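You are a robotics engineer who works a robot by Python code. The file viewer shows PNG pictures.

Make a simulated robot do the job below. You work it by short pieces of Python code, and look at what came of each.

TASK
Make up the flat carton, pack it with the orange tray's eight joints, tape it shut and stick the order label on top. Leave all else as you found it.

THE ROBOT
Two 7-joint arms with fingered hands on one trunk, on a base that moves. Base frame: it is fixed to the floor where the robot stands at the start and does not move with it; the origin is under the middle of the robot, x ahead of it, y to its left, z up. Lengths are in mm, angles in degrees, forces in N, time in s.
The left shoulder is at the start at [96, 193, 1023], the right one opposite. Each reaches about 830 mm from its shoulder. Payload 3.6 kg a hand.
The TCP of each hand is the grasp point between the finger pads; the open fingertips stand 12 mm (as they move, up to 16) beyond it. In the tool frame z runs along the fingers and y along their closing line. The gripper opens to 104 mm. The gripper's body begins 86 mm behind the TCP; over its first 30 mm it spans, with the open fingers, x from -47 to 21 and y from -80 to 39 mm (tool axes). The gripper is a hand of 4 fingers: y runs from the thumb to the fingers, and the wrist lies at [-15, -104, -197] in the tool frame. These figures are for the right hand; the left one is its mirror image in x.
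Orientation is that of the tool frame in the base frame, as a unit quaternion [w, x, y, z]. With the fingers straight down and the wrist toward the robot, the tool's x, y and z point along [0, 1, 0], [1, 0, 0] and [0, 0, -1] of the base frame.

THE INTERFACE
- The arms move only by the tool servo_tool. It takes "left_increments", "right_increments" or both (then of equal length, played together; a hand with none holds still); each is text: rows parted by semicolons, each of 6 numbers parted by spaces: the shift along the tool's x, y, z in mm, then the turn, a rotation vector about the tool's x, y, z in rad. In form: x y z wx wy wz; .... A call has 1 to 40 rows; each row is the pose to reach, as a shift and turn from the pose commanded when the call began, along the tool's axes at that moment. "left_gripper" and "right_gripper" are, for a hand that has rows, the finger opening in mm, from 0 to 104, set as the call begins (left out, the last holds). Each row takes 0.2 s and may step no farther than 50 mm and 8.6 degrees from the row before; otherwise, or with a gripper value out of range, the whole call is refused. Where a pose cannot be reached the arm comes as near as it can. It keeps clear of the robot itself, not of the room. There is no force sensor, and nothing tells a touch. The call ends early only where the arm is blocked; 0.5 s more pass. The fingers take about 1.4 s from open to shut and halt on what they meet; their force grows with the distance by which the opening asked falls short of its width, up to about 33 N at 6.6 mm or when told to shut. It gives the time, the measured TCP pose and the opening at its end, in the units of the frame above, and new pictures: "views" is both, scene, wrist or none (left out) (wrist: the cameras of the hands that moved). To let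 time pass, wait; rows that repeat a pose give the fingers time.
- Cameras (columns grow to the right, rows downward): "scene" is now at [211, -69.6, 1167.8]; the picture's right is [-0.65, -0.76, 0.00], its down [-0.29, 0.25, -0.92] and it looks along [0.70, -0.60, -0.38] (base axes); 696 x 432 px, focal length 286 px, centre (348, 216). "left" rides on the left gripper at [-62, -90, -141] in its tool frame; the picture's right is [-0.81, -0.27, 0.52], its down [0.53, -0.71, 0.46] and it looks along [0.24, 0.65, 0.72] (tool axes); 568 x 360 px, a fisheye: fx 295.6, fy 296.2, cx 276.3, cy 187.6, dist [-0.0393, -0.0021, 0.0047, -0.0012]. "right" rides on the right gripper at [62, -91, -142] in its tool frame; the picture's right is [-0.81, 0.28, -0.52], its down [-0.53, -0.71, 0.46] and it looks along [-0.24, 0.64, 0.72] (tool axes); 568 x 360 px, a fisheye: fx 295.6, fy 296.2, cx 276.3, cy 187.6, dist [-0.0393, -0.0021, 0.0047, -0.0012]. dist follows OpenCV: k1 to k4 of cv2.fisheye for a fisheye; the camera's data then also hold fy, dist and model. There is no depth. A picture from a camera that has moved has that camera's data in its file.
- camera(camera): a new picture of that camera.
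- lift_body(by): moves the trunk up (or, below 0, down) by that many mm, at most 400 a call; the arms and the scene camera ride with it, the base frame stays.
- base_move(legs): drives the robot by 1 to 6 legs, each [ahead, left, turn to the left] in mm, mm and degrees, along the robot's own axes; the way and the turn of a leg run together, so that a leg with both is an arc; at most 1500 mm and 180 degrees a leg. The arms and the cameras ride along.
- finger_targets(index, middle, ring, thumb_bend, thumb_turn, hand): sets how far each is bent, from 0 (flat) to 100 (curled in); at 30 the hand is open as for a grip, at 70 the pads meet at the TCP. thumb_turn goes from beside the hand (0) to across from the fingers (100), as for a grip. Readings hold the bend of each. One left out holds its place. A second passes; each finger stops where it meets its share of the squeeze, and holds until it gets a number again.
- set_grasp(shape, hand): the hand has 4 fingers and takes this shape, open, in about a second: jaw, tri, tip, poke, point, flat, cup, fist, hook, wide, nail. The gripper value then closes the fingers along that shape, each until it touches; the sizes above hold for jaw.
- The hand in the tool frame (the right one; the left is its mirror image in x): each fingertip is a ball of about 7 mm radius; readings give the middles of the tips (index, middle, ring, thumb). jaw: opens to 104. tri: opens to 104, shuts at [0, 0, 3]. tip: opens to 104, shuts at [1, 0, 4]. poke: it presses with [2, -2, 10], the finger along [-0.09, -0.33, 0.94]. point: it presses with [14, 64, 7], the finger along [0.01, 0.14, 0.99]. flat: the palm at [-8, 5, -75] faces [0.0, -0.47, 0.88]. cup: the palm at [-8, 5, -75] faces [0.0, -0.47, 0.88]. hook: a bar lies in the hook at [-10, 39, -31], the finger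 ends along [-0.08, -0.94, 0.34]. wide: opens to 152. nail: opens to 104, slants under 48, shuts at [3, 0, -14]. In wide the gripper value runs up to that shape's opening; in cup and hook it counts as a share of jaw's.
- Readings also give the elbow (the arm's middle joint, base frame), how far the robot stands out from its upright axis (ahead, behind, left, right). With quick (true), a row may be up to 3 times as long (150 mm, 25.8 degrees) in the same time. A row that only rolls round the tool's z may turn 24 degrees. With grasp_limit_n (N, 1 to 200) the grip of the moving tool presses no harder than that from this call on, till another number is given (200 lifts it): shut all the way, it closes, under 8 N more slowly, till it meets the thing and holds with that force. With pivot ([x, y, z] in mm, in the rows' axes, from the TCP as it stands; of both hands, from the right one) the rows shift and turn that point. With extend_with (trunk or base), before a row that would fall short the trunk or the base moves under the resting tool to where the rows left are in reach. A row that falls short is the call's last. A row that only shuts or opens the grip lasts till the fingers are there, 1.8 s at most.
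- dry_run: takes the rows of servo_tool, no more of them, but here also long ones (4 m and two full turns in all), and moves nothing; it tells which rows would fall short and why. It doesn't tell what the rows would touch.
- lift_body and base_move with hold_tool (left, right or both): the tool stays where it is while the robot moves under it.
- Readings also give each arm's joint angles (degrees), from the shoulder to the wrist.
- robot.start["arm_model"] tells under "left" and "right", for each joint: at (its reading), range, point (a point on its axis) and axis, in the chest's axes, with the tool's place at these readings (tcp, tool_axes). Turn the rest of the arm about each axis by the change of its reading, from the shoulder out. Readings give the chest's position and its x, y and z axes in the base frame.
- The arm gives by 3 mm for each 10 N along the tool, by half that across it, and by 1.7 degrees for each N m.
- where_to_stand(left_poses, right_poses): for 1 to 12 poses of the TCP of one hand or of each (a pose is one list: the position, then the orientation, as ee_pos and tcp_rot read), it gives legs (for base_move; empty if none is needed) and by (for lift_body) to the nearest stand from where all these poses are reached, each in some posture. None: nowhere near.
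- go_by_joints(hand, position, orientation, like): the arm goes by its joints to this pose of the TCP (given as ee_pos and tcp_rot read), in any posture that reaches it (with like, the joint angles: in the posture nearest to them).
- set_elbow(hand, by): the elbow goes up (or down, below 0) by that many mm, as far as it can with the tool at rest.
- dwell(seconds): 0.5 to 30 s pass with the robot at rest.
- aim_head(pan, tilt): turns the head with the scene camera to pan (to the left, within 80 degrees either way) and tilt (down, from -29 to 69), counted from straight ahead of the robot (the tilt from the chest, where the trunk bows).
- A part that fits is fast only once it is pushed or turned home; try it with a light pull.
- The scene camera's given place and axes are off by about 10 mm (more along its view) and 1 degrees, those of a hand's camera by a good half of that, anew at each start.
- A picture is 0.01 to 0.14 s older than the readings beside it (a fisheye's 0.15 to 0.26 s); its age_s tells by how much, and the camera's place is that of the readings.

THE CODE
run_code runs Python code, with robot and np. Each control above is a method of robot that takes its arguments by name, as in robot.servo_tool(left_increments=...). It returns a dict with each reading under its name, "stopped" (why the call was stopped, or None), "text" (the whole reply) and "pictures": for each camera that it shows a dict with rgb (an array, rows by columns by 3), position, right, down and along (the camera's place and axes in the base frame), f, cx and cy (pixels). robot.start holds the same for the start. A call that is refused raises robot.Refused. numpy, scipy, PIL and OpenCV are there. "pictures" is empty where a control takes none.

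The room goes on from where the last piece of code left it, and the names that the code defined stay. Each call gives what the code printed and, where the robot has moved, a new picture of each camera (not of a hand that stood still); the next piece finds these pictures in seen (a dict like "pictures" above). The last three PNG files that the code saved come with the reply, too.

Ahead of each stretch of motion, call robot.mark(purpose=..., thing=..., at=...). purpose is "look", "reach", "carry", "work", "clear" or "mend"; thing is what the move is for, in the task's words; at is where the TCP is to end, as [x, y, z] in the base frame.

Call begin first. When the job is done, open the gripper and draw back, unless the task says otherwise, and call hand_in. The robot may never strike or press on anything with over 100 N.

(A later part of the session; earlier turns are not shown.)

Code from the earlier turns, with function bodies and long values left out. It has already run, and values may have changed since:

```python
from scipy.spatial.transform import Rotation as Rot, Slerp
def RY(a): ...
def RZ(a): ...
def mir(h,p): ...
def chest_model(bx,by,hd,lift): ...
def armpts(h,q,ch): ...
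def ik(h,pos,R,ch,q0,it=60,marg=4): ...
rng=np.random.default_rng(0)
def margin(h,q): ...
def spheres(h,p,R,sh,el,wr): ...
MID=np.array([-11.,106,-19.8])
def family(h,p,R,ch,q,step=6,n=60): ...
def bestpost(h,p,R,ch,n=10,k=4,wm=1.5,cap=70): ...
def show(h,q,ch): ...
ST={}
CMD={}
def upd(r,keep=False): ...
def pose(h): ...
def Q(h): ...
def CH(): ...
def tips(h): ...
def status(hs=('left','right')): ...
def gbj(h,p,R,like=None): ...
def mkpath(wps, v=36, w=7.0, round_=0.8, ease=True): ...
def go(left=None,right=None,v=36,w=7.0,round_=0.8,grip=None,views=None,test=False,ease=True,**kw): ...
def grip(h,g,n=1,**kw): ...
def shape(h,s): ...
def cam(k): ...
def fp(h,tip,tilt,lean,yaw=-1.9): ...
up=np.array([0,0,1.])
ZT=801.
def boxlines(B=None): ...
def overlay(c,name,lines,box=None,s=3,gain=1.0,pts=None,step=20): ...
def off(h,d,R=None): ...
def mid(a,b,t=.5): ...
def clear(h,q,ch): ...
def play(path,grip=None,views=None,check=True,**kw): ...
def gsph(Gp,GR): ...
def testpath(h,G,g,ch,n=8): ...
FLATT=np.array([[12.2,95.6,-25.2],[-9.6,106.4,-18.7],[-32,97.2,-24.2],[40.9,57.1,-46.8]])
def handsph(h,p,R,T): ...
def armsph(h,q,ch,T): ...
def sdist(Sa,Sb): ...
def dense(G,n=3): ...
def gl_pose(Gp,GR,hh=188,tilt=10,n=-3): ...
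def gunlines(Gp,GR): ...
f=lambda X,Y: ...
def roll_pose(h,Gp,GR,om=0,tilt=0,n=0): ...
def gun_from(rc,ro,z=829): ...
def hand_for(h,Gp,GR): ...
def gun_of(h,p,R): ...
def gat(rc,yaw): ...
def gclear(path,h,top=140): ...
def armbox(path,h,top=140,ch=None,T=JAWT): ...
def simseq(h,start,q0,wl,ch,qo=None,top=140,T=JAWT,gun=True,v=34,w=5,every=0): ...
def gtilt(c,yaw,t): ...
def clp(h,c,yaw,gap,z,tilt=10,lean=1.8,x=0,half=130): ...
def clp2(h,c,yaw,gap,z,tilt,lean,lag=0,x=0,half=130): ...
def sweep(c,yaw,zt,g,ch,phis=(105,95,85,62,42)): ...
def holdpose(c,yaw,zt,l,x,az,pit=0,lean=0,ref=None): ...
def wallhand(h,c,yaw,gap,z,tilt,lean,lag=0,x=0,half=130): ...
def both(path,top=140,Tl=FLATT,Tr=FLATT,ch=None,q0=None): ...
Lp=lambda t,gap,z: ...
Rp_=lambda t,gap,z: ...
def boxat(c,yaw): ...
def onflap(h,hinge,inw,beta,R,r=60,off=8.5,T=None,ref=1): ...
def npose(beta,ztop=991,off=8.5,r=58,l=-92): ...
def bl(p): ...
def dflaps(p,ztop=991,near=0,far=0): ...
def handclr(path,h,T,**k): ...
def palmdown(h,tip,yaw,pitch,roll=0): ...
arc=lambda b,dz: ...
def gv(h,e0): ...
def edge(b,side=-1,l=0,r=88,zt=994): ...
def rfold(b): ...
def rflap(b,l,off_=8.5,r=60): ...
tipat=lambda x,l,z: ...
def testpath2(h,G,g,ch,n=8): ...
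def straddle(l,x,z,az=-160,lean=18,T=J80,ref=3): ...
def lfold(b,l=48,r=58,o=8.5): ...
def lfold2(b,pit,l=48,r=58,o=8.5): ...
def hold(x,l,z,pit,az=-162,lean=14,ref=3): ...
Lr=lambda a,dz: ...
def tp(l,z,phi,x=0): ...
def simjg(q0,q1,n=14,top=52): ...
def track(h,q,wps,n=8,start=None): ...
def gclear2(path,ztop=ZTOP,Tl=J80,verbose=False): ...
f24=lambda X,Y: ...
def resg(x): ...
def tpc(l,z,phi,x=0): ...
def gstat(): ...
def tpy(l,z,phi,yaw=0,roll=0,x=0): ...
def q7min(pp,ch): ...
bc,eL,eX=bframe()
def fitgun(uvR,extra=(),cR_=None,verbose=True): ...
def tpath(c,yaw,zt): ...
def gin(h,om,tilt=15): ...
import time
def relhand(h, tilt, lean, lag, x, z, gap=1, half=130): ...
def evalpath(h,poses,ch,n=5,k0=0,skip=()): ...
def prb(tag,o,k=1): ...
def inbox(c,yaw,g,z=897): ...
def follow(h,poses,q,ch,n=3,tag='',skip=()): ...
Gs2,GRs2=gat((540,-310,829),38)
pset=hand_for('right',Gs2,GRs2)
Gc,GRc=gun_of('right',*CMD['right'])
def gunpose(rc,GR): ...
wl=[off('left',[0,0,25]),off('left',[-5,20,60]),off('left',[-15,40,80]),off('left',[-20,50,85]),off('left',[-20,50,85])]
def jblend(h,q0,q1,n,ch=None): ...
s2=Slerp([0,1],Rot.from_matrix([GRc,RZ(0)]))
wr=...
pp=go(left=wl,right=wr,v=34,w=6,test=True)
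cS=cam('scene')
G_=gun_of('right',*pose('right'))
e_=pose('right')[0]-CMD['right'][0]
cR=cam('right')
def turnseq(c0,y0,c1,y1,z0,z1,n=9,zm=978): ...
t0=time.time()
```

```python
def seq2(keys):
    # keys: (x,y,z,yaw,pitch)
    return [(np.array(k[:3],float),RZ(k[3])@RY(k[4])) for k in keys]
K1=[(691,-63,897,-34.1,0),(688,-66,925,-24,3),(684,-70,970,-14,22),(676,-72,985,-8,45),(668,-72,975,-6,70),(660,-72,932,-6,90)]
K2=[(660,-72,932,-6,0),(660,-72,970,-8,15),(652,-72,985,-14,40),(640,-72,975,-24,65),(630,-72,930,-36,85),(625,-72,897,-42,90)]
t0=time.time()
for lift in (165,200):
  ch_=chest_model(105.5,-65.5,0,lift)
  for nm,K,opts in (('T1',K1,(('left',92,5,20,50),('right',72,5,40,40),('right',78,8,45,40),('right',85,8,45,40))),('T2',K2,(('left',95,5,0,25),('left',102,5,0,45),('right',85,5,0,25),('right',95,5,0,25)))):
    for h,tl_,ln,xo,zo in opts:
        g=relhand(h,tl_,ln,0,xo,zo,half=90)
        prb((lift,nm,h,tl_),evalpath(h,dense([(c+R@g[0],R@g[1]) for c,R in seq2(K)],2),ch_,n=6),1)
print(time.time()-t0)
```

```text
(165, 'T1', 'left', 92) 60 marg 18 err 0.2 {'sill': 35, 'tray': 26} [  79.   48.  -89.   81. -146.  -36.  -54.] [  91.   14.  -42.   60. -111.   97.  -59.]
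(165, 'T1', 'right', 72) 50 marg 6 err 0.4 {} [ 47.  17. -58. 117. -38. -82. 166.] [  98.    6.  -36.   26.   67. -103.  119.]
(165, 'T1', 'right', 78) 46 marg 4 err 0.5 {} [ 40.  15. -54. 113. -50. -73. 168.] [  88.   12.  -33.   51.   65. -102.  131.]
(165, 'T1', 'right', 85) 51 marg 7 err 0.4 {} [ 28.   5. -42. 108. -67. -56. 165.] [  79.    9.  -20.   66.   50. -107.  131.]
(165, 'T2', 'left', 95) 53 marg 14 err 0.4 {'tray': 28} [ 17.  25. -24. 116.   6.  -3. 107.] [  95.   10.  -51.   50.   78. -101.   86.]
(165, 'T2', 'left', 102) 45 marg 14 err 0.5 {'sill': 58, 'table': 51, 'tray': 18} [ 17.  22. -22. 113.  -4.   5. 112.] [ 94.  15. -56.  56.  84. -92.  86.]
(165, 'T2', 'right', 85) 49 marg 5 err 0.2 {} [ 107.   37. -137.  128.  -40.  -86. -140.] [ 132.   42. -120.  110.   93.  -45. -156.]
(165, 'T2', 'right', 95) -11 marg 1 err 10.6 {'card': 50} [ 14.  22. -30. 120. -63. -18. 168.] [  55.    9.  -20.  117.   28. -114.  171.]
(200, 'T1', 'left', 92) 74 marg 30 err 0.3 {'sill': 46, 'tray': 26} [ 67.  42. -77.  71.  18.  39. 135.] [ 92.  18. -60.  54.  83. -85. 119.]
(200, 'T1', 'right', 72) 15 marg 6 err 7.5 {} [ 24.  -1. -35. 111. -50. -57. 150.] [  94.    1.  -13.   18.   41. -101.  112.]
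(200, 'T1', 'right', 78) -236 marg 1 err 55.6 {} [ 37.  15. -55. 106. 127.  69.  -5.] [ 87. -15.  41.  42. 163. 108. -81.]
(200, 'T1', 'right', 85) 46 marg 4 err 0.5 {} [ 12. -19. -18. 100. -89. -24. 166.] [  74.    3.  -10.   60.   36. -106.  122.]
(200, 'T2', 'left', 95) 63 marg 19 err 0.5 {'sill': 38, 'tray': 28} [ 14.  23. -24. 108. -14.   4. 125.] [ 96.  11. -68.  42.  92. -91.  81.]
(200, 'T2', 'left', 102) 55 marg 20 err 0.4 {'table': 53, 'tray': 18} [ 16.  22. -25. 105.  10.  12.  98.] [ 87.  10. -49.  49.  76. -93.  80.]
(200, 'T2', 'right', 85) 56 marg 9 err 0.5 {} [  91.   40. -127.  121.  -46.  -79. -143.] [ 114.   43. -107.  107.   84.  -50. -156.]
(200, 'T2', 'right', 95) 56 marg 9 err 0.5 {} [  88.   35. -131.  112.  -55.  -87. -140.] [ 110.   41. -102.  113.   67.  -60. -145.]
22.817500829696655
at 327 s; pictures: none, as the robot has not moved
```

```python
ch_=chest_model(105.5,-65.5,0,160)
c1=np.array([690,-85.])
def unyaw(h,tl_,ln,lag0,z=945,x=0,n=6,tl1=None):
    return [wallhand(h,bc[:2]*(1-t)+c1*t,55.9*(1-t),1,z,tl_ if tl1 is None else tl_*(1-t)+tl1*t,ln,lag0*(1-t),x) for t in np.linspace(0,1,n)]
t0=time.time()
for tl_,ln,lag0 in ((10,6,7),(10,6,20),(30,8,10),(30,8,25),(50,10,25),(80,6,35)):
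    P_=unyaw('left',tl_,ln,lag0)+[wallhand('left',c1,0,7,925,82,5,0,30)]
    prb(('L',tl_,ln,lag0),evalpath('left',dense(P_,2),ch_,n=8,k0=12),2)
for tl_,ln in ((55,3),(65,3),(75,2)):
    P_=unyaw('right',tl_,ln,0)+[wallhand('right',c1,0,7,925,82,5,0,30)]
    prb(('R',tl_,ln),evalpath('right',dense(P_,2),ch_,n=8,k0=12),3)
print(time.time()-t0)
```

```text
('L', 10, 6, 7) 41 marg 1 err 0.3 {'tray': 47} [  68.   18.  -34.  124. -143.  114.   13.] [  22.  -21.   14.  115. -133.   52. -145.]
('L', 10, 6, 7) 40 marg 1 err 0.2 {'tray': 39} [  68.   18.  -34.  124. -143.  114.   13.] [  22.   16.  -14.  115. -150.   25.  -95.]
('L', 10, 6, 20) 41 marg 1 err 0.1 {'tray': 42} [  64.   17.  -27.  125. -137.  114.   -2.] [  21.  -12.    7.  115. -133.   45. -136.]
('L', 10, 6, 20) 41 marg 1 err 0.1 {'tray': 40} [  64.   17.  -27.  125. -137.  114.   -2.] [  24.   21.  -18.  115. -160.   23.  -81.]
('L', 30, 8, 10) 42 marg 2 err 0.3 {'tray': 47} [  42.  -16.  -27.  132.  -24. -112.  142.] [ 22. -21.  14. 115.  47. -52.  35.]
('L', 30, 8, 10) 41 marg 1 err 0.2 {'tray': 40} [  40.  -19.  -25.  132.  -27. -111.  138.] [ 20.  -2.  -0. 115.  45. -37.  55.]
('L', 30, 8, 25) 41 marg 1 err 0.3 {'tray': 43} [  58.   18.  -38.  137.   20. -110.  171.] [ 27.  28. -25. 115.   6. -21. 119.]
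('L', 30, 8, 25) 40 marg 1 err 0.3 {'lwall': 59, 'sill': 39, 'tray': 52} [  58.   18.  -38.  137.   20. -110.  171.] [ 40.  43. -46. 115. -30. -25. 170.]
('L', 50, 10, 25) 43 marg 1 err 0.1 {'lwall': 58, 'tray': 52} [ 116.   25. -114.  141.   19.  -99. -125.] [  98.   49. -120.  115.  -47.  -55. -137.]
('L', 50, 10, 25) 42 marg 1 err 0.1 {'lwall': 45, 'sill': 46, 'tray': 52} [ 102.   29. -101.  141.   13. -103. -139.] [  76.   53.  -92.  115.  -47.  -43. -151.]
('L', 80, 6, 35) 58 marg 9 err 0.0 {'tray': 46} [  3.   3. -38. 133. -54. -41. 138.] [ 30.  34. -31. 115.  -9. -21. 139.]
('L', 80, 6, 35) 58 marg 9 err 0.1 {'lwall': 58, 'tray': 52} [  72.   30. -103.  133.  138.  102.    9.] [  85.   52. -103.  115.  133.   48.   34.]
('R', 55, 3) 74 marg 17 err 0.1 {} [ 87.  16. -19.  35.  85. -93.  26.] [ 21.  24. -12. 114.  38. -22.  84.]
('R', 55, 3) 72 marg 17 err 0.5 {} [  87.   15.  -16.   36.  -98.   95. -154.] [  21.   21.   -9.  114. -138.   24. -102.]
('R', 55, 3) 72 marg 17 err 0.5 {} [ 86.  12.  -5.  36.  71. -98.  26.] [ 20.   7.   1. 114.  52. -35.  57.]
('R', 65, 3) 69 marg 16 err 0.4 {} [ 81.  13.  -0.  38.  76. -96.  19.] [ 21.  -2.   8. 114.  53. -43.  48.]
('R', 65, 3) 69 marg 16 err 0.4 {} [ 81.  17. -15.  38.  91. -91.  19.] [ 20.  18.  -7. 114.  45. -27.  72.]
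('R', 65, 3) 48 marg 5 err 0.5 {'card': 42} [ 92.  29. -66.  38. 138. -76.  12.] [ 111.   50. -137.  114.  128.   58.   56.]
('R', 75, 2) 73 marg 17 err 0.3 {} [ 78.  15.  -6.  35.  91. -91.   8.] [ 20.   1.   5. 114.  53. -40.  51.]
('R', 75, 2) 66 marg 17 err 0.2 {'card': 32} [ 79.  20. -23.  35. 108. -86.   7.] [ 21.  20.  -8. 114.  43. -25.  76.]
('R', 75, 2) 59 marg 12 err 0.4 {'card': 36} [ 107.   25. -135.   35. -148.  -76.  -20.] [  90.   58. -109.  114.  -53.  -45. -136.]
9.97175931930542
at 327 s; pictures: none, as the robot has not moved
```

```python
robot.mark(purpose='clear',thing='tape gun',at=[float(v) for v in CMD['right'][0]+[0,0,95]])
grip('right',138);print(ST['right_grip_width'],np.round(tips('right')))
go(right=[off('right',[0,0,50]),off('right',[15,-10,100])],v=30);status()
cS=cam('scene');overlay(cS,'s.png',gunlines(Gs2,GRs2),(340,180,540,380),5)
```

```text
140.0 [[ 576. -245.  859.]
 [ 590. -255.  856.]
 [ 603. -266.  860.]
 [ 491. -367.  822.]]
left tcp [ 653.6  129.5 1082.7] err [0.5 1.8 1.4] rot [-0.   0.   0.2] q [ 80.  38. -48.  68.  96. -90. -75.] el [381.4, 303.4, 1204.3] w 79.7 {}
right tcp [ 552.7 -313.9  931.5] err [3.9 1.  1.8] rot [ 0.  -0.6 -0.3] q [ 113.   65. -140.   98.    0.   17.   75.] el [280.2, -528.6, 1289.3] w 140.0 {}
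t 330.8 base [105.5, -65.5, 0.1] chest [114.3, -64.4, 1293.4]
at 331 s; pictures: scene, right, s.png
```

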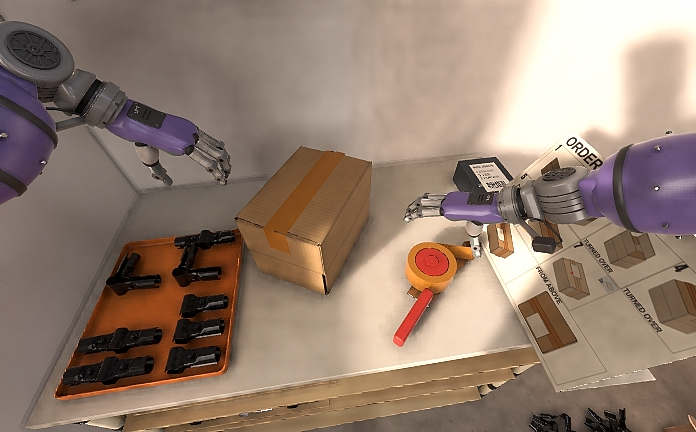

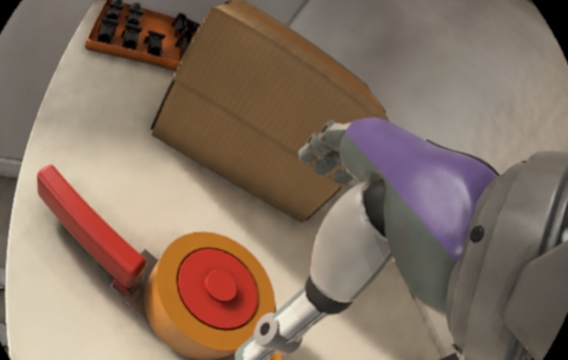

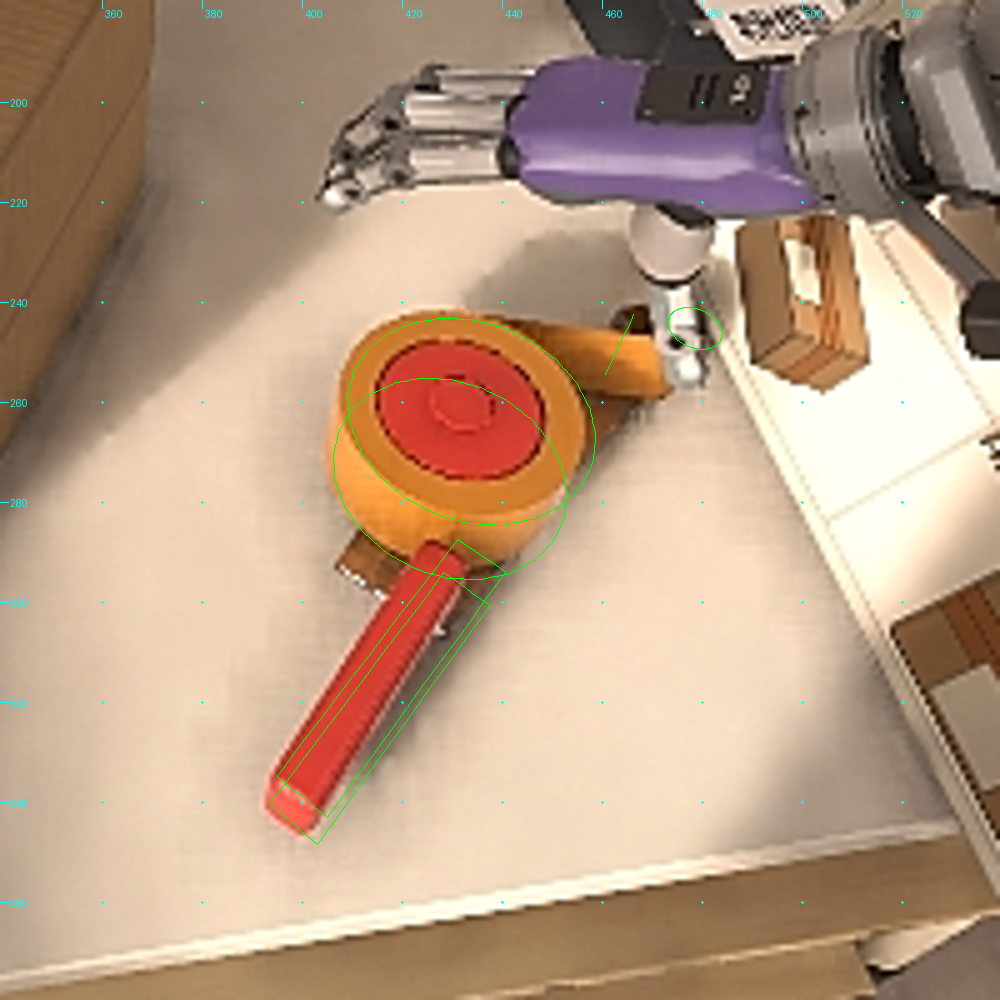

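```python
ch=CH();chL=chest_model(105.5,-65.5,0,160)
def preL(gap,z=940,dz=0,lag=40,x=18): p,R=wallhand('left',bc[:2],55.9,gap,z,82,6,lag,x);return p+up*dz,R
def preR(gap,z=940,dz=0,x=18): p,R=wallhand('right',bc[:2],55.9,gap,z,78,3,0,x);return p+up*dz,R
for h,P_ in(('left',preL(25,dz=100)),('right',preR(30,dz=100,x=-35))):
    for q in bestpost(h,*P_,ch,n=10,k=5): show(h,q,ch)
qLt,e=ik('left',*preL(25,dz=100),ch,np.array([10,15,-40,125,-50,-40,135.]));print(qLt,e)
for p,R in jblend('left',Q('left'),qLt,10):
    S=handsph('left',p,R,FLATT)+spheres('left',p,R,p,p,p)[-4:]
    print(np.round(p+R@mir('left',MID)),round(min(dflaps(c,ztop=991,near=90,far=90)-r for c,r,n_ in S)),round(min(c[2]-r for c,r,n_ in S)),round(max(c[1]+r for c,r,n_ in S)))
```

```text
left [ 34.  41. -74. 133. 128.  71.  -1.] el [ 231.  310. 1053.] marg 11 {'sill': (78, 'fore')}
    left [  1.  21. -38. 133. 131.  43. -28.] el [ 95. 224. 993.] marg 11 {}
    left [  72.   38. -115.  133.  137.   95.   21.] el [ 352.  300. 1145.] marg 11 {}
    left [-16. -12. -17. 133.  -3. -22.  83.] el [  12.   55. 1010.] marg 11 {}
    left [  85.   32. -128.  133.  -37. -103. -149.] el [ 391.  274. 1185.] marg 11 {}
[ -1.8  17.1 -34.6 133.5 -46.7 -39.3 146.4] 0.0526481998162897
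[ 673.   10. 1025.] 23 1016 220
[692.   5. 965.] -10 955 190
[706.   2. 926.] -17 917 161
[711.  -1. 909.] -35 900 135
[706.  -1. 911.] -35 902 113
[691.   1. 926.] -29 913 94
[667.   6. 949.] -14 930 79
[636.  16. 977.] -12 953 71
[ 603.   29. 1008.] -3 981 68
[ 568.   43. 1040.] 38 1011 70
at 331 s; pictures: none, as the robot has not moved
```

```python
c1=np.array([690,-85.])
def simrows(h,start,wl,q,ch,v=34,w=6,tag='',top=991,T=FLATT,boxchk=True):
    keep=CMD[h];CMD[h]=start
    try: rows=mkpath({h:wl},v,w)[h]
    finally: CMD[h]=keep
    W={};mm=(999,);em=0
    for i,pp_ in enumerate(rows):
        q,e=ik(h,*pp_,ch,q,it=20,marg=1);em=max(em,e);mm=min(mm,(round(margin(h,q)),i))
        d=dict(clear(h,q,ch))
        if boxchk: d['box']=min((round(dflaps(c,ztop=top,near=90,far=90)-r),n_) for c,r,n_ in armsph(h,q,ch,T))
        for k,v_ in d.items():
            if v_[0]<W.get(k,(999,))[0]: W[k]=(*v_,i)
    print(tag,h,len(rows),'marg',mm,'err',round(em,1),{k:v for k,v in W.items() if v[0]<60},np.round(q),np.round(armpts(h,q,ch)[3]));return q,rows[-1]
def unyL(t,gap=1,x=18,z=940): return wallhand('left',bc[:2]*(1-t)+c1*t,55.9*(1-t),gap,z,82,6,40*(1-t),x)
def unyR(t,gap=1,x=18,z=940): return wallhand('right',bc[:2]*(1-t)+c1*t,55.9*(1-t),gap,z,78+4*t,3+2*t,0,x)
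KT1=[(690,-85,897,0,0),(690,-85,925,0,8),(688,-85,950,0,30),(682,-85,955,0,50),(676,-85,940,0,75),(672,-85,893,0,90)]
for h,wl,pre,un in(('left',[ (mid(CMD['left'],preL(25,dz=100))[0]+[0,30,20],mid(CMD['left'],preL(25,dz=100))[1]),preL(25,dz=100)],preL,unyL),('right',[mid(CMD['right'],preR(30,dz=100,x=-35)),preR(30,dz=100,x=-35)],preR,unyR)):
    q,last=simrows(h,CMD[h],wl,Q(h),ch,tag='go')
    last=(last[0]-up*100,last[1]);q,e=ik(h,*last,chL,q);print(np.round(q),e)
    q,last=simrows(h,last,[pre(15),pre(1)],q,chL,tag='in')
    q,last=simrows(h,last,[un(t) for t in (.25,.5,.75,1)],q,chL,tag='unyaw',boxchk=False)
    g=(last[0]-np.array([690,-85,897.]),last[1])
    q,last=simrows(h,last,[(c+R@g[0],R@g[1]) for c,R in seq2(KT1)[1:]],q,chL,tag='T1',boxchk=False)
```

```text
go left 30 marg (10, 28) err 0.5 {'lwall': (43, 'fore', 20), 'sill': (48, 'fore', 24), 'box': (38, 'fing', 28)} [ 14.  32. -52. 133. 128.  56. -14.] [ 155.  275. 1013.]
[ 17.  31. -51. 137. 124.  55. -16.] 0.05122558031497225
in left 2 marg (9, 0) err 0.4 {'box': (-4, 'fing', 1)} [ 21.  28. -52. 134. 126.  56. -18.] [170. 256. 900.]
unyaw left 6 marg (10, 0) err 0.3 {'sill': (52, 'fore', 5)} [ 39.  44. -46. 119. 152.  28. -11.] [248. 330. 963.]
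T1 left 17 marg (1, 1) err 36.2 {'sill': (25, 'fore', 1)} [ 120.   15. -125.   41.  148.  -72.  109.] [ 469.  184. 1206.]
go right 18 marg (2, 13) err 33.5 {'box': (17, 'fing', 10)} [  85.   18. -136.    4.   39.   93.  166.] [ 416. -333. 1175.]
[ 100.   24. -138.   20.   39.   88.  161.] 19.12404989842471
in right 5 marg (7, 3) err 9.2 {'box': (-13, 'palm', 4)} [  99.   16. -138.   15.   41.   85.  163.] [ 451. -326. 1091.]
unyaw right 12 marg (8, 0) err 0.5 {'card': (44, 'fore', 9)} [  90.   59. -108.  119.  130.   46.   39.] [ 326. -510. 1107.]
T1 right 17 marg (1, 3) err 37.4 {'card': (46, 'fore', 0)} [ 120.   18. -128.   39.  151.  -74.  104.] [ 465. -330. 1207.]
at 331 s; pictures: none, as the robot has not moved
```

```python
def dgun(c,G): return min(np.linalg.norm(c-g)-r for g,r,n_ in gsph(*G))
def blendchk(h,q0,q1,ch,n=12,T=FLATT,top=991,G=None,verbose=False):
    W={}
    for i,t in enumerate(np.linspace(0,1,n+1)):
        q=q0*(1-t)+q1*t;d=dict(clear(h,q,ch));S=armsph(h,q,ch,T)
        d['box']=min((round(dflaps(c,ztop=top,near=90,far=90)-r),n_) for c,r,n_ in S)
        d['tipz']=min((round(c[2]-r-ZT),n_) for c,r,n_ in S if c[0]>360)
        if G is not None: d['gun']=min((round(dgun(c,G)-r),n_) for c,r,n_ in S)
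        if verbose: print(np.round(armpts(h,q,ch)[0]),np.round(armpts(h,q,ch)[3]),{k:v for k,v in d.items() if v[0]<70})
        for k,v_ in d.items():
            if v_[0]<W.get(k,(999,))[0]: W[k]=(*v_,i)
    return {k:v for k,v in W.items() if v[0]<70}
for x_,gap in((-60,45),(-80,60)):
    P_=preR(gap,dz=100,x=x_)
    for q0_ in ([70,15,-6,45,91,-91,8],[70,20,-30,45,110,-85,8]):
        q,e=ik('right',*P_,ch,np.array(q0_,float));print(x_,np.round(q),round(e,1),blendchk('right',Q('right'),q,ch,G=(Gs2,GRs2)))
for d_ in ([0,0,0],[-30,60,20],[-20,110,40],[0,110,90]):
    P_=preL(25,dz=100);P_=(P_[0]+d_,P_[1])
    q,e=ik('left',*P_,ch,np.array([10,20,-35,125,-40,-40,135.]));print(d_,np.round(q),round(e,1),blendchk('left',Q('left'),q,ch))
```

```text
-60 [ 81.  20.  -8.   6.  92. -97.  -9.] 39.8 {'shelf': (54, 'fore', 7), 'box': (37, 'fing', 12)}
-60 [ 82.  20. -27.   6. 112. -96.  -9.] 40.8 {'box': (39, 'fing', 12)}
-80 [ 81.  22.  -7.   6.  92. -99.  -9.] 48.4 {'shelf': (55, 'fore', 7), 'box': (46, 'fing', 12)}
-80 [ 82.  23. -26.   6. 111. -98.  -9.] 49.8 {'box': (48, 'fing', 12)}
[0, 0, 0] [ -3.  16. -33. 133. -46. -38. 144.] 0.2 {'box': (-35, 'palm', 5)}
[-30, 60, 20] [-14.  20. -21. 140. -41. -28. 144.] 12.6 {'box': (-35, 'palm', 5)}
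[-20, 110, 40] [-15.  24.  -8. 140. -21. -21. 136.] 22.5 {'box': (-15, 'palm', 6)}
[0, 110, 90] [ -6.  21.  -4. 140.   2. -26. 116.] 40.2 {'box': (6, 'fing', 5)}
at 331 s; pictures: none, as the robot has not moved
```

```python
PL=preL(28,dz=100)
qLt,e=ik('left',*PL,ch,np.array([5,20,-40,130,-50,-40,135.]))
B_=jblend('left',Q('left'),qLt,8)
for offv in ((-40,110,95),(-20,130,100)):
    wl=[(p+np.sin(np.pi*(i+1)/8)*np.array(offv),R) for i,(p,R) in enumerate(B_)]
    print([np.round(p+R@mir('left',MID)).tolist() for p,R in wl])
    q,last=simrows('left',CMD['left'],wl,Q('left'),ch,w=8,v=42)
    pp=go(left=wl,v=42,w=8,test=True)
```

```text
[[663.0, 52.0, 1044.0], [671.0, 82.0, 1009.0], [673.0, 104.0, 998.0], [665.0, 111.0, 1004.0], [647.0, 106.0, 1018.0], [622.0, 91.0, 1029.0], [594.0, 70.0, 1036.0], [565.0, 44.0, 1040.0]]
 left 27 marg (8, 20) err 0.2 {'lwall': (42, 'fore', 12), 'sill': (51, 'fore', 18), 'box': (9, 'fing', 8)} [ -7.   9. -28. 134. -40. -32. 134.] [ 48. 165. 990.]
pred left 27 rows err 0.2 marg 8 q [ -7.   9. -28. 134. -40. -32. 134.] {'lwall': (42, 'fore', 12), 'sill': (51, 'fore', 18)}
dry: every row is in reach
left fingertips at the last pose, as now bent (base frame): [[543.0, -10.0, 1070.0], [541.0, -13.0, 1053.0], [537.0, -11.0, 1036.0], [474.0, -75.0, 1080.0]]
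[[670.0, 59.0, 1046.0], [685.0, 97.0, 1012.0], [691.0, 122.0, 1003.0], [685.0, 131.0, 1009.0], [666.0, 125.0, 1022.0], [636.0, 105.0, 1033.0], [601.0, 77.0, 1037.0], [565.0, 44.0, 1040.0]]
 left 27 marg (8, 22) err 0.2 {'lwall': (40, 'fore', 12), 'sill': (50, 'fore', 18), 'box': (25, 'fing', 6)} [ -8.   8. -27. 134. -39. -31. 132.] [ 45. 159. 990.]
pred left 27 rows err 0.2 marg 8 q [ -8.   8. -27. 134. -39. -31. 132.] {'lwall': (40, 'fore', 12), 'sill': (50, 'fore', 18)}
dry: every row is in reach
left fingertips at the last pose, as now bent (base frame): [[543.0, -10.0, 1070.0], [541.0, -13.0, 1053.0], [537.0, -11.0, 1036.0], [474.0, -75.0, 1080.0]]
at 331 s; pictures: scene
```

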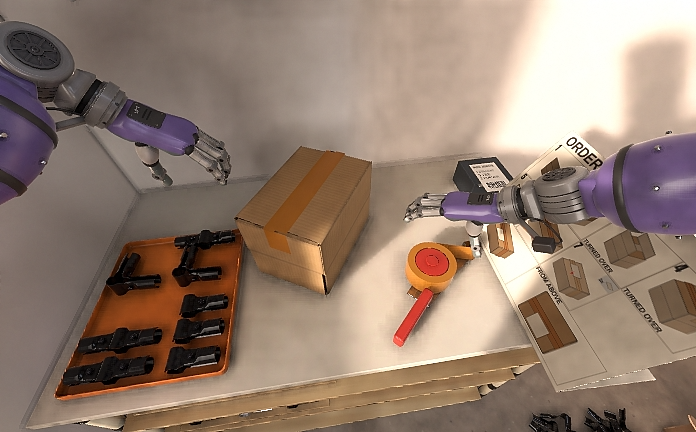

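```python
wl=[(p+np.sin(np.pi*(i+1)/8)*np.array([-20,125,115]),R) for i,(p,R) in enumerate(B_)]
q,last=simrows('left',CMD['left'],wl,Q('left'),ch,w=8,v=42)
robot.mark(purpose='reach',thing='carton',at=[float(v) for v in preL(1)[0]])
shape('left','flat');shape('right','flat')
go(left=wl,v=42,w=8);status()
```

```text
left 27 marg (8, 20) err 0.2 {'lwall': (40, 'fore', 12), 'sill': (52, 'fore', 18), 'box': (33, 'fing', 7)} [ -7.  10. -29. 134. -41. -33. 135.] [ 51. 170. 989.]
left tcp [ 506.8  -41.  1071.9] err [ 2.5 -0.5  2.4] rot [-0.2 -0.   0. ] q [  2.  22. -38. 134. -48. -44. 152.] el [99.6, 226.8, 991.9] w 0.0 {}
right tcp [ 552.5 -314.   931.6] err [3.7 0.9 1.9] rot [ 0.  -0.5 -0.4] q [ 113.   65. -141.   98.    0.   17.   75.] el [280.2, -528.6, 1289.3] w 0.0 {}
t 338.8 base [105.5, -65.5, 0.1] chest [113.9, -63.4, 1293.3]
at 339 s; pictures: scene, right, left
```

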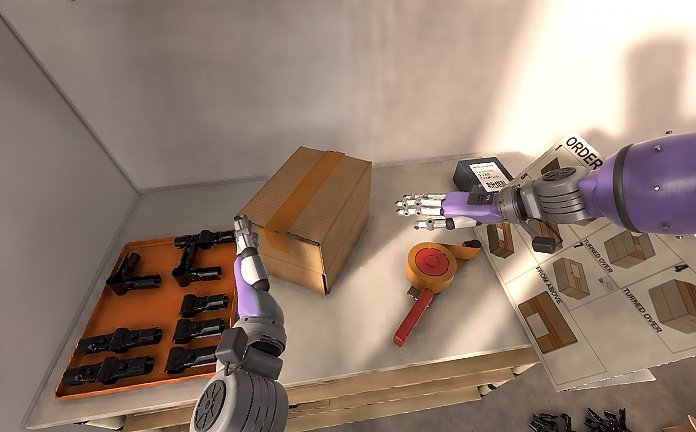

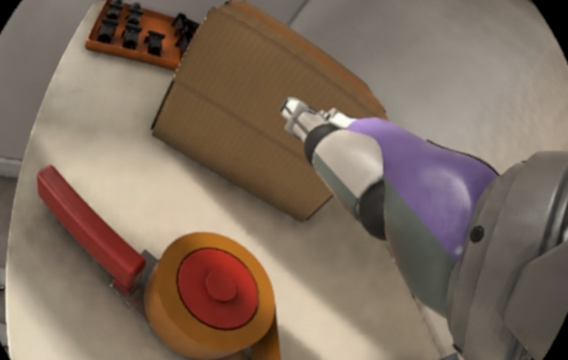

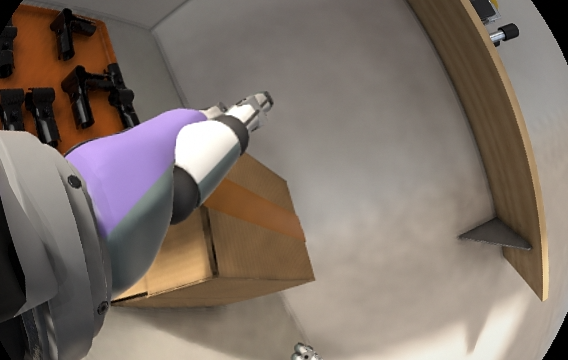

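```python
q=Q('right')
for lf in (240,220,200,180,160):
    ch_=chest_model(105.5,-65.5,0,lf);q,e=ik('right',*CMD['right'],ch_,q,marg=1);show('right',q,ch_)
qL,e=ik('left',CMD['left'][0]-up*100,CMD['left'][1],chL,Q('left'));show('left',qL,chL)
print(min((round(dflaps(c,ztop=991,near=90,far=90)-r),n_) for c,r,n_ in armsph('left',qL,chL,FLATT)))
r=upd(robot.lift_body(by=-100,hold_tool='right'),keep=True);print(r['text'][:300])
CMD['left']=(CMD['left'][0]-up*100,CMD['left'][1]);status()
```

```text
right [ 123.   67. -146.  102.   -5.   17.   81.] el [ 277. -537. 1285.] marg 1 {}
    right [ 129.   70. -146.  105.  -20.   18.   95.] el [ 266. -545. 1269.] marg 1 {}
    right [ 135.   73. -146.  108.  -32.   20.  108.] el [ 256. -551. 1251.] marg 1 {'card': (97, 'fore')}
    right [ 141.   76. -146.  111.  -42.   22.  119.] el [ 245. -556. 1230.] marg 1 {'card': (88, 'fore')}
    right [ 148.   79. -146.  114.  -50.   26.  127.] el [ 235. -560. 1208.] marg 1 {'card': (78, 'fore')}
    left [  4.  21. -38. 137. -53. -41. 151.] el [ 88. 222. 896.] marg 7 {}
(24, 'fing')
time_s: 341.1
left_ee_pos: [504.8, -41.0, 973.1]
left_tcp_rot: [0.631, 0.217, 0.664, -0.338]
left_grip_width: 0.0
left_shape: flat
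left_bend: [0.0, 1.0, 0.0, 70.0, 0.0]
left_fingertips: [[-12.0, 95.9, -25.2], [10.6, 105.9, -19.8], [33.2, 97.4, -23.7], [-39.8, 56.5, -46.5]]
left_joint angles: [6.4, 2
left tcp [504.8 -41.  973.1] err [ 0.5 -0.5  3.6] rot [-0.   0.3  0. ] q [  6.  20. -38. 141. -53. -42. 149.] el [90.5, 219.2, 890.6] w 0.0 {}
right tcp [ 552.  -314.3  932.4] err [3.2 0.6 2.7] rot [ 0.2 -0.6 -0.3] q [ 156.   83. -147.  117.  -56.   28.  133.] el [233.0, -563.0, 1192.2] w 0.0 {}
t 341.1 base [105.5, -65.5, 0.1] chest [157.8, -62.2, 1188.1]
at 341 s; pictures: scene, left
```

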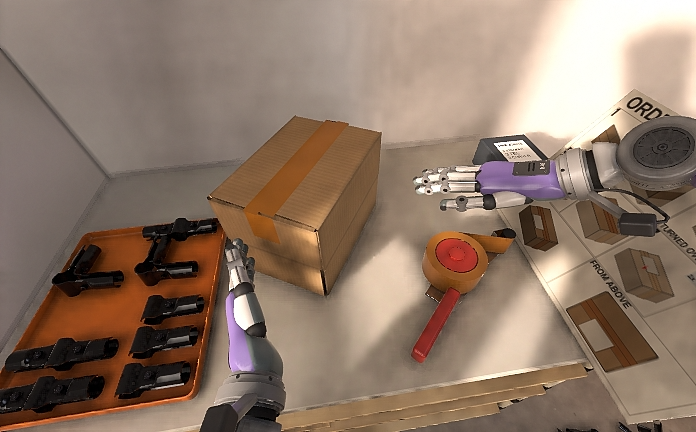

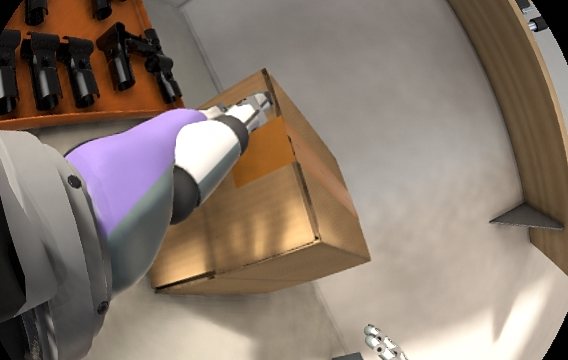

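```python
ch=CH();print(np.degrees(Rot.from_matrix(ch[1]).as_rotvec()))
for gap,x_,dz in((30,10,0),(45,0,15)):
  P_=preR(gap,dz=dz,x=x_)
  for q0_ in ([70,15,-6,45,91,-91,8],[70,20,-30,45,110,-85,8]):
    q,e=ik('right',*P_,ch,np.array(q0_,float));print(gap,np.round(q),round(e,1),blendchk('right',Q('right'),q,ch,G=(Gs2,GRs2)))
blendchk('right',Q('right'),q,ch,G=(Gs2,GRs2),verbose=True)
```

```text
[ 0.  27.3  0. ]
30 [ 90.  15.  -5.  17.  91. -92.  -2.] 5.7 {'shelf': (26, 'palm', 5), 'box': (13, 'palm', 12)}
30 [ 91.  17. -25.  17. 111. -89.  -3.] 6.0 {'box': (13, 'palm', 12)}
45 [ 97.  16.  -8.   6.  92. -94.  -7.] 13.9 {'shelf': (3, 'palm', 5), 'box': (26, 'palm', 12)}
45 [ 89.  21. -26.  26. 113. -89.   3.] 13.7 {'box': (25, 'palm', 12)}
[ 554. -312.  933.] [ 234. -562. 1194.] {}
[ 640. -321.  994.] [ 259. -555. 1208.] {}
[ 718. -333. 1062.] [ 287. -545. 1217.] {}
[ 783. -353. 1127.] [ 314. -533. 1220.] {}
[ 831. -378. 1176.] [ 341. -518. 1219.] {}
[ 865. -406. 1196.] [ 367. -501. 1212.] {}
[ 884. -426. 1183.] [ 390. -482. 1200.] {}
[ 889. -427. 1140.] [ 410. -463. 1184.] {}
[ 879. -401. 1080.] [ 426. -442. 1164.] {}
[ 853. -350. 1024.] [ 439. -421. 1141.] {}
[ 814. -285.  989.] [ 446. -399. 1116.] {}
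[ 771. -226.  981.] [ 450. -377. 1089.] {}
[ 730. -190.  992.] [ 448. -355. 1061.] {'box': (25, 'palm')}
at 341 s; pictures: none, as the robot has not moved
```

```python
def preR(gap,z=940,dz=0,x=18,tilt=66): p,R=wallhand('right',bc[:2],55.9,gap,z,tilt,5,0,x);return p+up*dz,R
def devi(h,q0,q1,ch,n=10):
    P=np.array([armpts(h,q0*(1-t)+q1*t,ch)[0] for t in np.linspace(0,1,n+1)]);d=P[-1]-P[0];L=np.linalg.norm(d);u=d/L
    s=np.clip((P-P[0])@u,0,L);return np.linalg.norm(P-P[0]-s[:,None]*u,axis=1).max(),min(P[0,2],P[-1,2])-P[:,2].min(),np.linalg.norm(np.diff(P,axis=0),axis=1).sum()
qP,e=ik('right',*preR(25,x=10),ch,np.array([80,15,-10,35,91,-91,15.]));print(np.round(qP),e)
res=[];q0=Q('right');t0=time.time()
while time.time()-t0<25:
    tip=np.array([rng.uniform(620,820),rng.uniform(-380,-200),rng.uniform(900,1050)])
    P_=fp('right',tip,rng.uniform(30,90),rng.uniform(-60,10),rng.uniform(-10,56))
    q,e=ik('right',*P_,ch,np.array([rng.uniform(30,80),rng.uniform(20,50),rng.uniform(-60,0),80,70,-60,20.]),it=30)
    if e>1 or q[5]>-15 or q[4]<20 or q[2]<-70: continue
    dv,sk,L=devi('right',q0,q,ch)
    if dv>190 or sk>45: continue
    W=blendchk('right',q0,q,ch,n=8,G=(Gs2,GRs2))
    if W and min(v[0] for v in W.values())<25: continue
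    res.append((L+np.linalg.norm(P_[0]-preR(25)[0])+2*np.degrees(Rot.from_matrix(P_[1]@preR(25)[1].T).magnitude()),dv,P_,q,W,tip))
res.sort(key=lambda t:t[0]);print(len(res))
for r_ in res[:6]: print(round(r_[0]),round(r_[1]),np.round(r_[5]),np.round(r_[3]),r_[4])
```

```text
[ 96.  15. -13.  17.  88. -93.   9.] 0.2982397099990416
107
483 29 [ 667. -322. 1046.] [ 31.  96. -19. 138.  22. -24. 132.] {'card': (53, 'fore', 3), 'box': (66, 'fing', 1)}
489 40 [ 647. -334.  977.] [ 48.  95. -40. 134.  48. -19. 110.] {'card': (51, 'fore', 3), 'box': (67, 'fing', 1)}
502 39 [ 634. -332.  993.] [ 49. 100. -44. 137.  29. -18. 113.] {'card': (50, 'fore', 3), 'box': (69, 'fing', 1)}
586 70 [ 716. -356. 1040.] [ 49.  83. -27. 126.  50. -35.  75.] {'card': (38, 'fore', 7), 'box': (65, 'fing', 1)}
603 119 [ 780. -216. 1030.] [ 63.  47. -24.  91. 105. -55.  10.] {'card': (31, 'fore', 8), 'box': (33, 'fing', 8)}
626 128 [ 779. -262. 1000.] [ 68.  54. -29.  90. 103. -59.  25.] {'card': (27, 'fore', 8), 'box': (48, 'fing', 8)}
at 341 s; pictures: none, as the robot has not moved
```

```python
def unyR(t,gap=1,x=18,z=940): return wallhand('right',bc[:2]*(1-t)+c1*t,55.9*(1-t),gap,z,66+16*t,5,0,x)
res=[];t0=time.time()
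while time.time()-t0<25:
    tip=np.array([rng.uniform(740,830),rng.uniform(-280,-180),rng.uniform(930,1030)])
    P_=fp('right',tip,rng.uniform(55,95),rng.uniform(-50,10),rng.uniform(15,56))
    q,e=ik('right',*P_,ch,np.array([rng.uniform(50,80),rng.uniform(10,50),rng.uniform(-40,10),80,90,-60,10.]),it=30)
    if e>1 or q[5]>-15 or q[4]<20 or q[2]<-70: continue
    dv,sk,L=devi('right',q0,q,ch)
    if dv>185 or sk>45: continue
    W=blendchk('right',q0,q,ch,n=8,G=(Gs2,GRs2))
    if W and min(v[0] for v in W.values())<35: continue
    res.append((L+np.linalg.norm(P_[0]-preR(25)[0])+2*np.degrees(Rot.from_matrix(P_[1]@preR(25)[1].T).magnitude())+2*q[1],dv,P_,q,W,tip))
res.sort(key=lambda t:t[0]);print(len(res))
for r_ in res[:3]:
    print(round(r_[0]),round(r_[1]),np.round(r_[5]),np.round(r_[3]),r_[4])
    q,last=simrows('right',r_[2],[preR(25,x=10),preR(1)],r_[3],ch,tag='in')
    q,last=simrows('right',last,[unyR(t) for t in (.25,.5,.75,1)],q,ch,tag='unyaw',boxchk=False)
    g=(last[0]-np.array([690,-85,897.]),last[1])
    q,last=simrows('right',last,[(c+R@g[0],R@g[1]) for c,R in seq2(KT1)[1:]],q,ch,tag='T1',boxchk=False)
q,last=simrows('left',CMD['left'],[preL(1)],Q('left'),ch,tag='in')
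q,last=simrows('left',last,[unyL(t) for t in (.25,.5,.75,1)],q,ch,tag='unyaw',boxchk=False)
g=(last[0]-np.array([690,-85,897.]),last[1])
q,last=simrows('left',last,[(c+R@g[0],R@g[1]) for c,R in seq2(KT1)[1:]],q,ch,tag='T1',boxchk=False)
```

```text
54
643 118 [ 822. -217. 1005.] [ 64.  38. -20.  91.  84. -56.  41.] {'card': (55, 'fore', 8), 'box': (35, 'fing', 8)}
in right 9 marg (28, 6) err 0.2 {'card': (58, 'fore', 0), 'box': (-12, 'palm', 8)} [ 86.  20. -26.  40. 103. -86.  21.] [ 442. -352. 1046.]
unyaw right 12 marg (21, 11) err 0.4 {'card': (27, 'fore', 7)} [ 21.  19.  -7. 123.  38. -29.  82.] [ 174. -355.  882.]
T1 right 17 marg (1, 12) err 0.5 {} [  91.    9.  -15.   50.   46. -112.  112.] [ 464. -299. 1065.]
653 101 [ 827. -237. 1025.] [ 69.  41. -26. 100.  65. -56.  64.] {'card': (54, 'fore', 8), 'box': (53, 'fing', 8)}
in right 11 marg (28, 9) err 0.2 {'card': (55, 'fore', 0), 'box': (-12, 'palm', 10)} [ 86.  21. -27.  40. 104. -86.  21.] [ 442. -353. 1047.]
unyaw right 12 marg (21, 11) err 0.4 {'card': (24, 'fore', 7)} [ 21.  20.  -7. 123.  37. -29.  83.] [ 175. -359.  883.]
T1 right 17 marg (1, 13) err 0.4 {} [  91.   10.  -15.   50.   47. -111.  112.] [ 464. -299. 1065.]
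663 106 [ 823. -251. 1005.] [ 63.  43. -23.  83. 107. -50.  19.] {'card': (40, 'fore', 8), 'box': (64, 'fing', 8)}
in right 9 marg (30, 7) err 0.2 {'card': (42, 'fore', 0), 'box': (-12, 'palm', 8)} [ 88.  23. -36.  40. 112. -83.  20.] [ 442. -361. 1054.]
unyaw right 12 marg (21, 11) err 0.2 {'card': (6, 'fore', 7)} [ 22.  26. -11. 123.  30. -25.  94.] [ 180. -384.  894.]
T1 right 17 marg (5, 13) err 0.4 {'card': (58, 'fore', 3)} [  92.   12.  -22.   50.   54. -109.  114.] [ 464. -311. 1070.]
in left 2 marg (6, 0) err 0.0 {'box': (-3, 'fing', 1)} [ 11.  17. -40. 136. -52. -43. 147.] [113. 204. 881.]
unyaw left 6 marg (8, 0) err 0.4 {'tray': (58, 'fore', 4)} [ 35.  38. -35. 123. -16. -27. 150.] [233. 312. 930.]
T1 left 17 marg (16, 2) err 0.4 {'sill': (43, 'fore', 2)} [ 98.  17. -51.  50.  80. -96. 125.] [ 470.  202. 1098.]
at 341 s; pictures: none, as the robot has not moved
```

```python
PI=res[0][2]
for q in family('right',*PI,ch,res[0][3],step=8,n=4):
    print(np.round(q),np.round(devi('right',q0,q,ch)),blendchk('right',q0,q,ch,G=(Gs2,GRs2)))
```

```text
[ 64.  38. -20.  91.  84. -56.  41.] [118.   0. 451.] {'card': (55, 'fore', 12), 'box': (35, 'fing', 12)}
[ 66.  41. -25.  91.  87. -52.  41.] [107.   0. 426.] {'card': (50, 'fore', 12), 'box': (35, 'fing', 12)}
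[ 68.  44. -30.  91.  91. -48.  41.] [ 98.   0. 405.] {'card': (47, 'fore', 12), 'box': (35, 'fing', 12)}
[ 71.  47. -36.  91.  94. -45.  41.] [ 91.   0. 387.] {'card': (45, 'fore', 12), 'box': (35, 'fing', 12)}
[ 74.  49. -41.  91.  97. -42.  41.] [ 87.   0. 373.] {'card': (44, 'fore', 12), 'box': (35, 'fing', 12)}
[ 63.  34. -16.  91.  81. -60.  40.] [131.   0. 479.] {'card': (62, 'fore', 12), 'box': (35, 'fing', 12)}
[ 62.  31. -11.  91.  77. -64.  39.] [147.   0. 511.] {'box': (35, 'fing', 12)}
[ 61.  27.  -7.  91.  74. -68.  38.] [164.   0. 545.] {'box': (35, 'fing', 12)}
[ 61.  23.  -2.  91.  71. -72.  37.] [184.   0. 583.] {'box': (35, 'fing', 12)}
at 341 s; pictures: none, as the robot has not moved
```

```python
robot.mark(purpose='reach',thing='carton',at=[float(v) for v in preR(1)[0]])
gbj('right',*PI,like=[62,31,-11,91,77,-64,39]);status()
cS=cam('scene');cR=cam('right');cL=cam('left')
overlay(cR,'r.png',boxlines(),None,2.2,gain=1.4);overlay(cL,'l.png',boxlines(),None,2.2,gain=1.4);overlay(cS,'s.png',boxlines(),(160,80,480,320),4)
```

```text
left tcp [504.4 -40.  971.1] err [0.1 0.5 1.6] rot [ 0.  -0.2  0.1] q [  6.  20. -38. 141. -54. -42. 149.] el [89.3, 219.8, 889.6] w 0.0 {}
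right tcp [ 716.8 -192.1 1012.3] err [-0.1  0.2 -1.6] rot [-0.   0.2 -0.1] q [ 72.  48. -38.  91.  95. -44.  42.] el [348.6, -475.9, 1036.3] w 0.0 {'card': (42, 'fore')}
t 344.6 base [105.5, -65.5, 0.1] chest [158.1, -64.2, 1186.0]
at 345 s; pictures: scene, right, r.png, l.png, s.png
```

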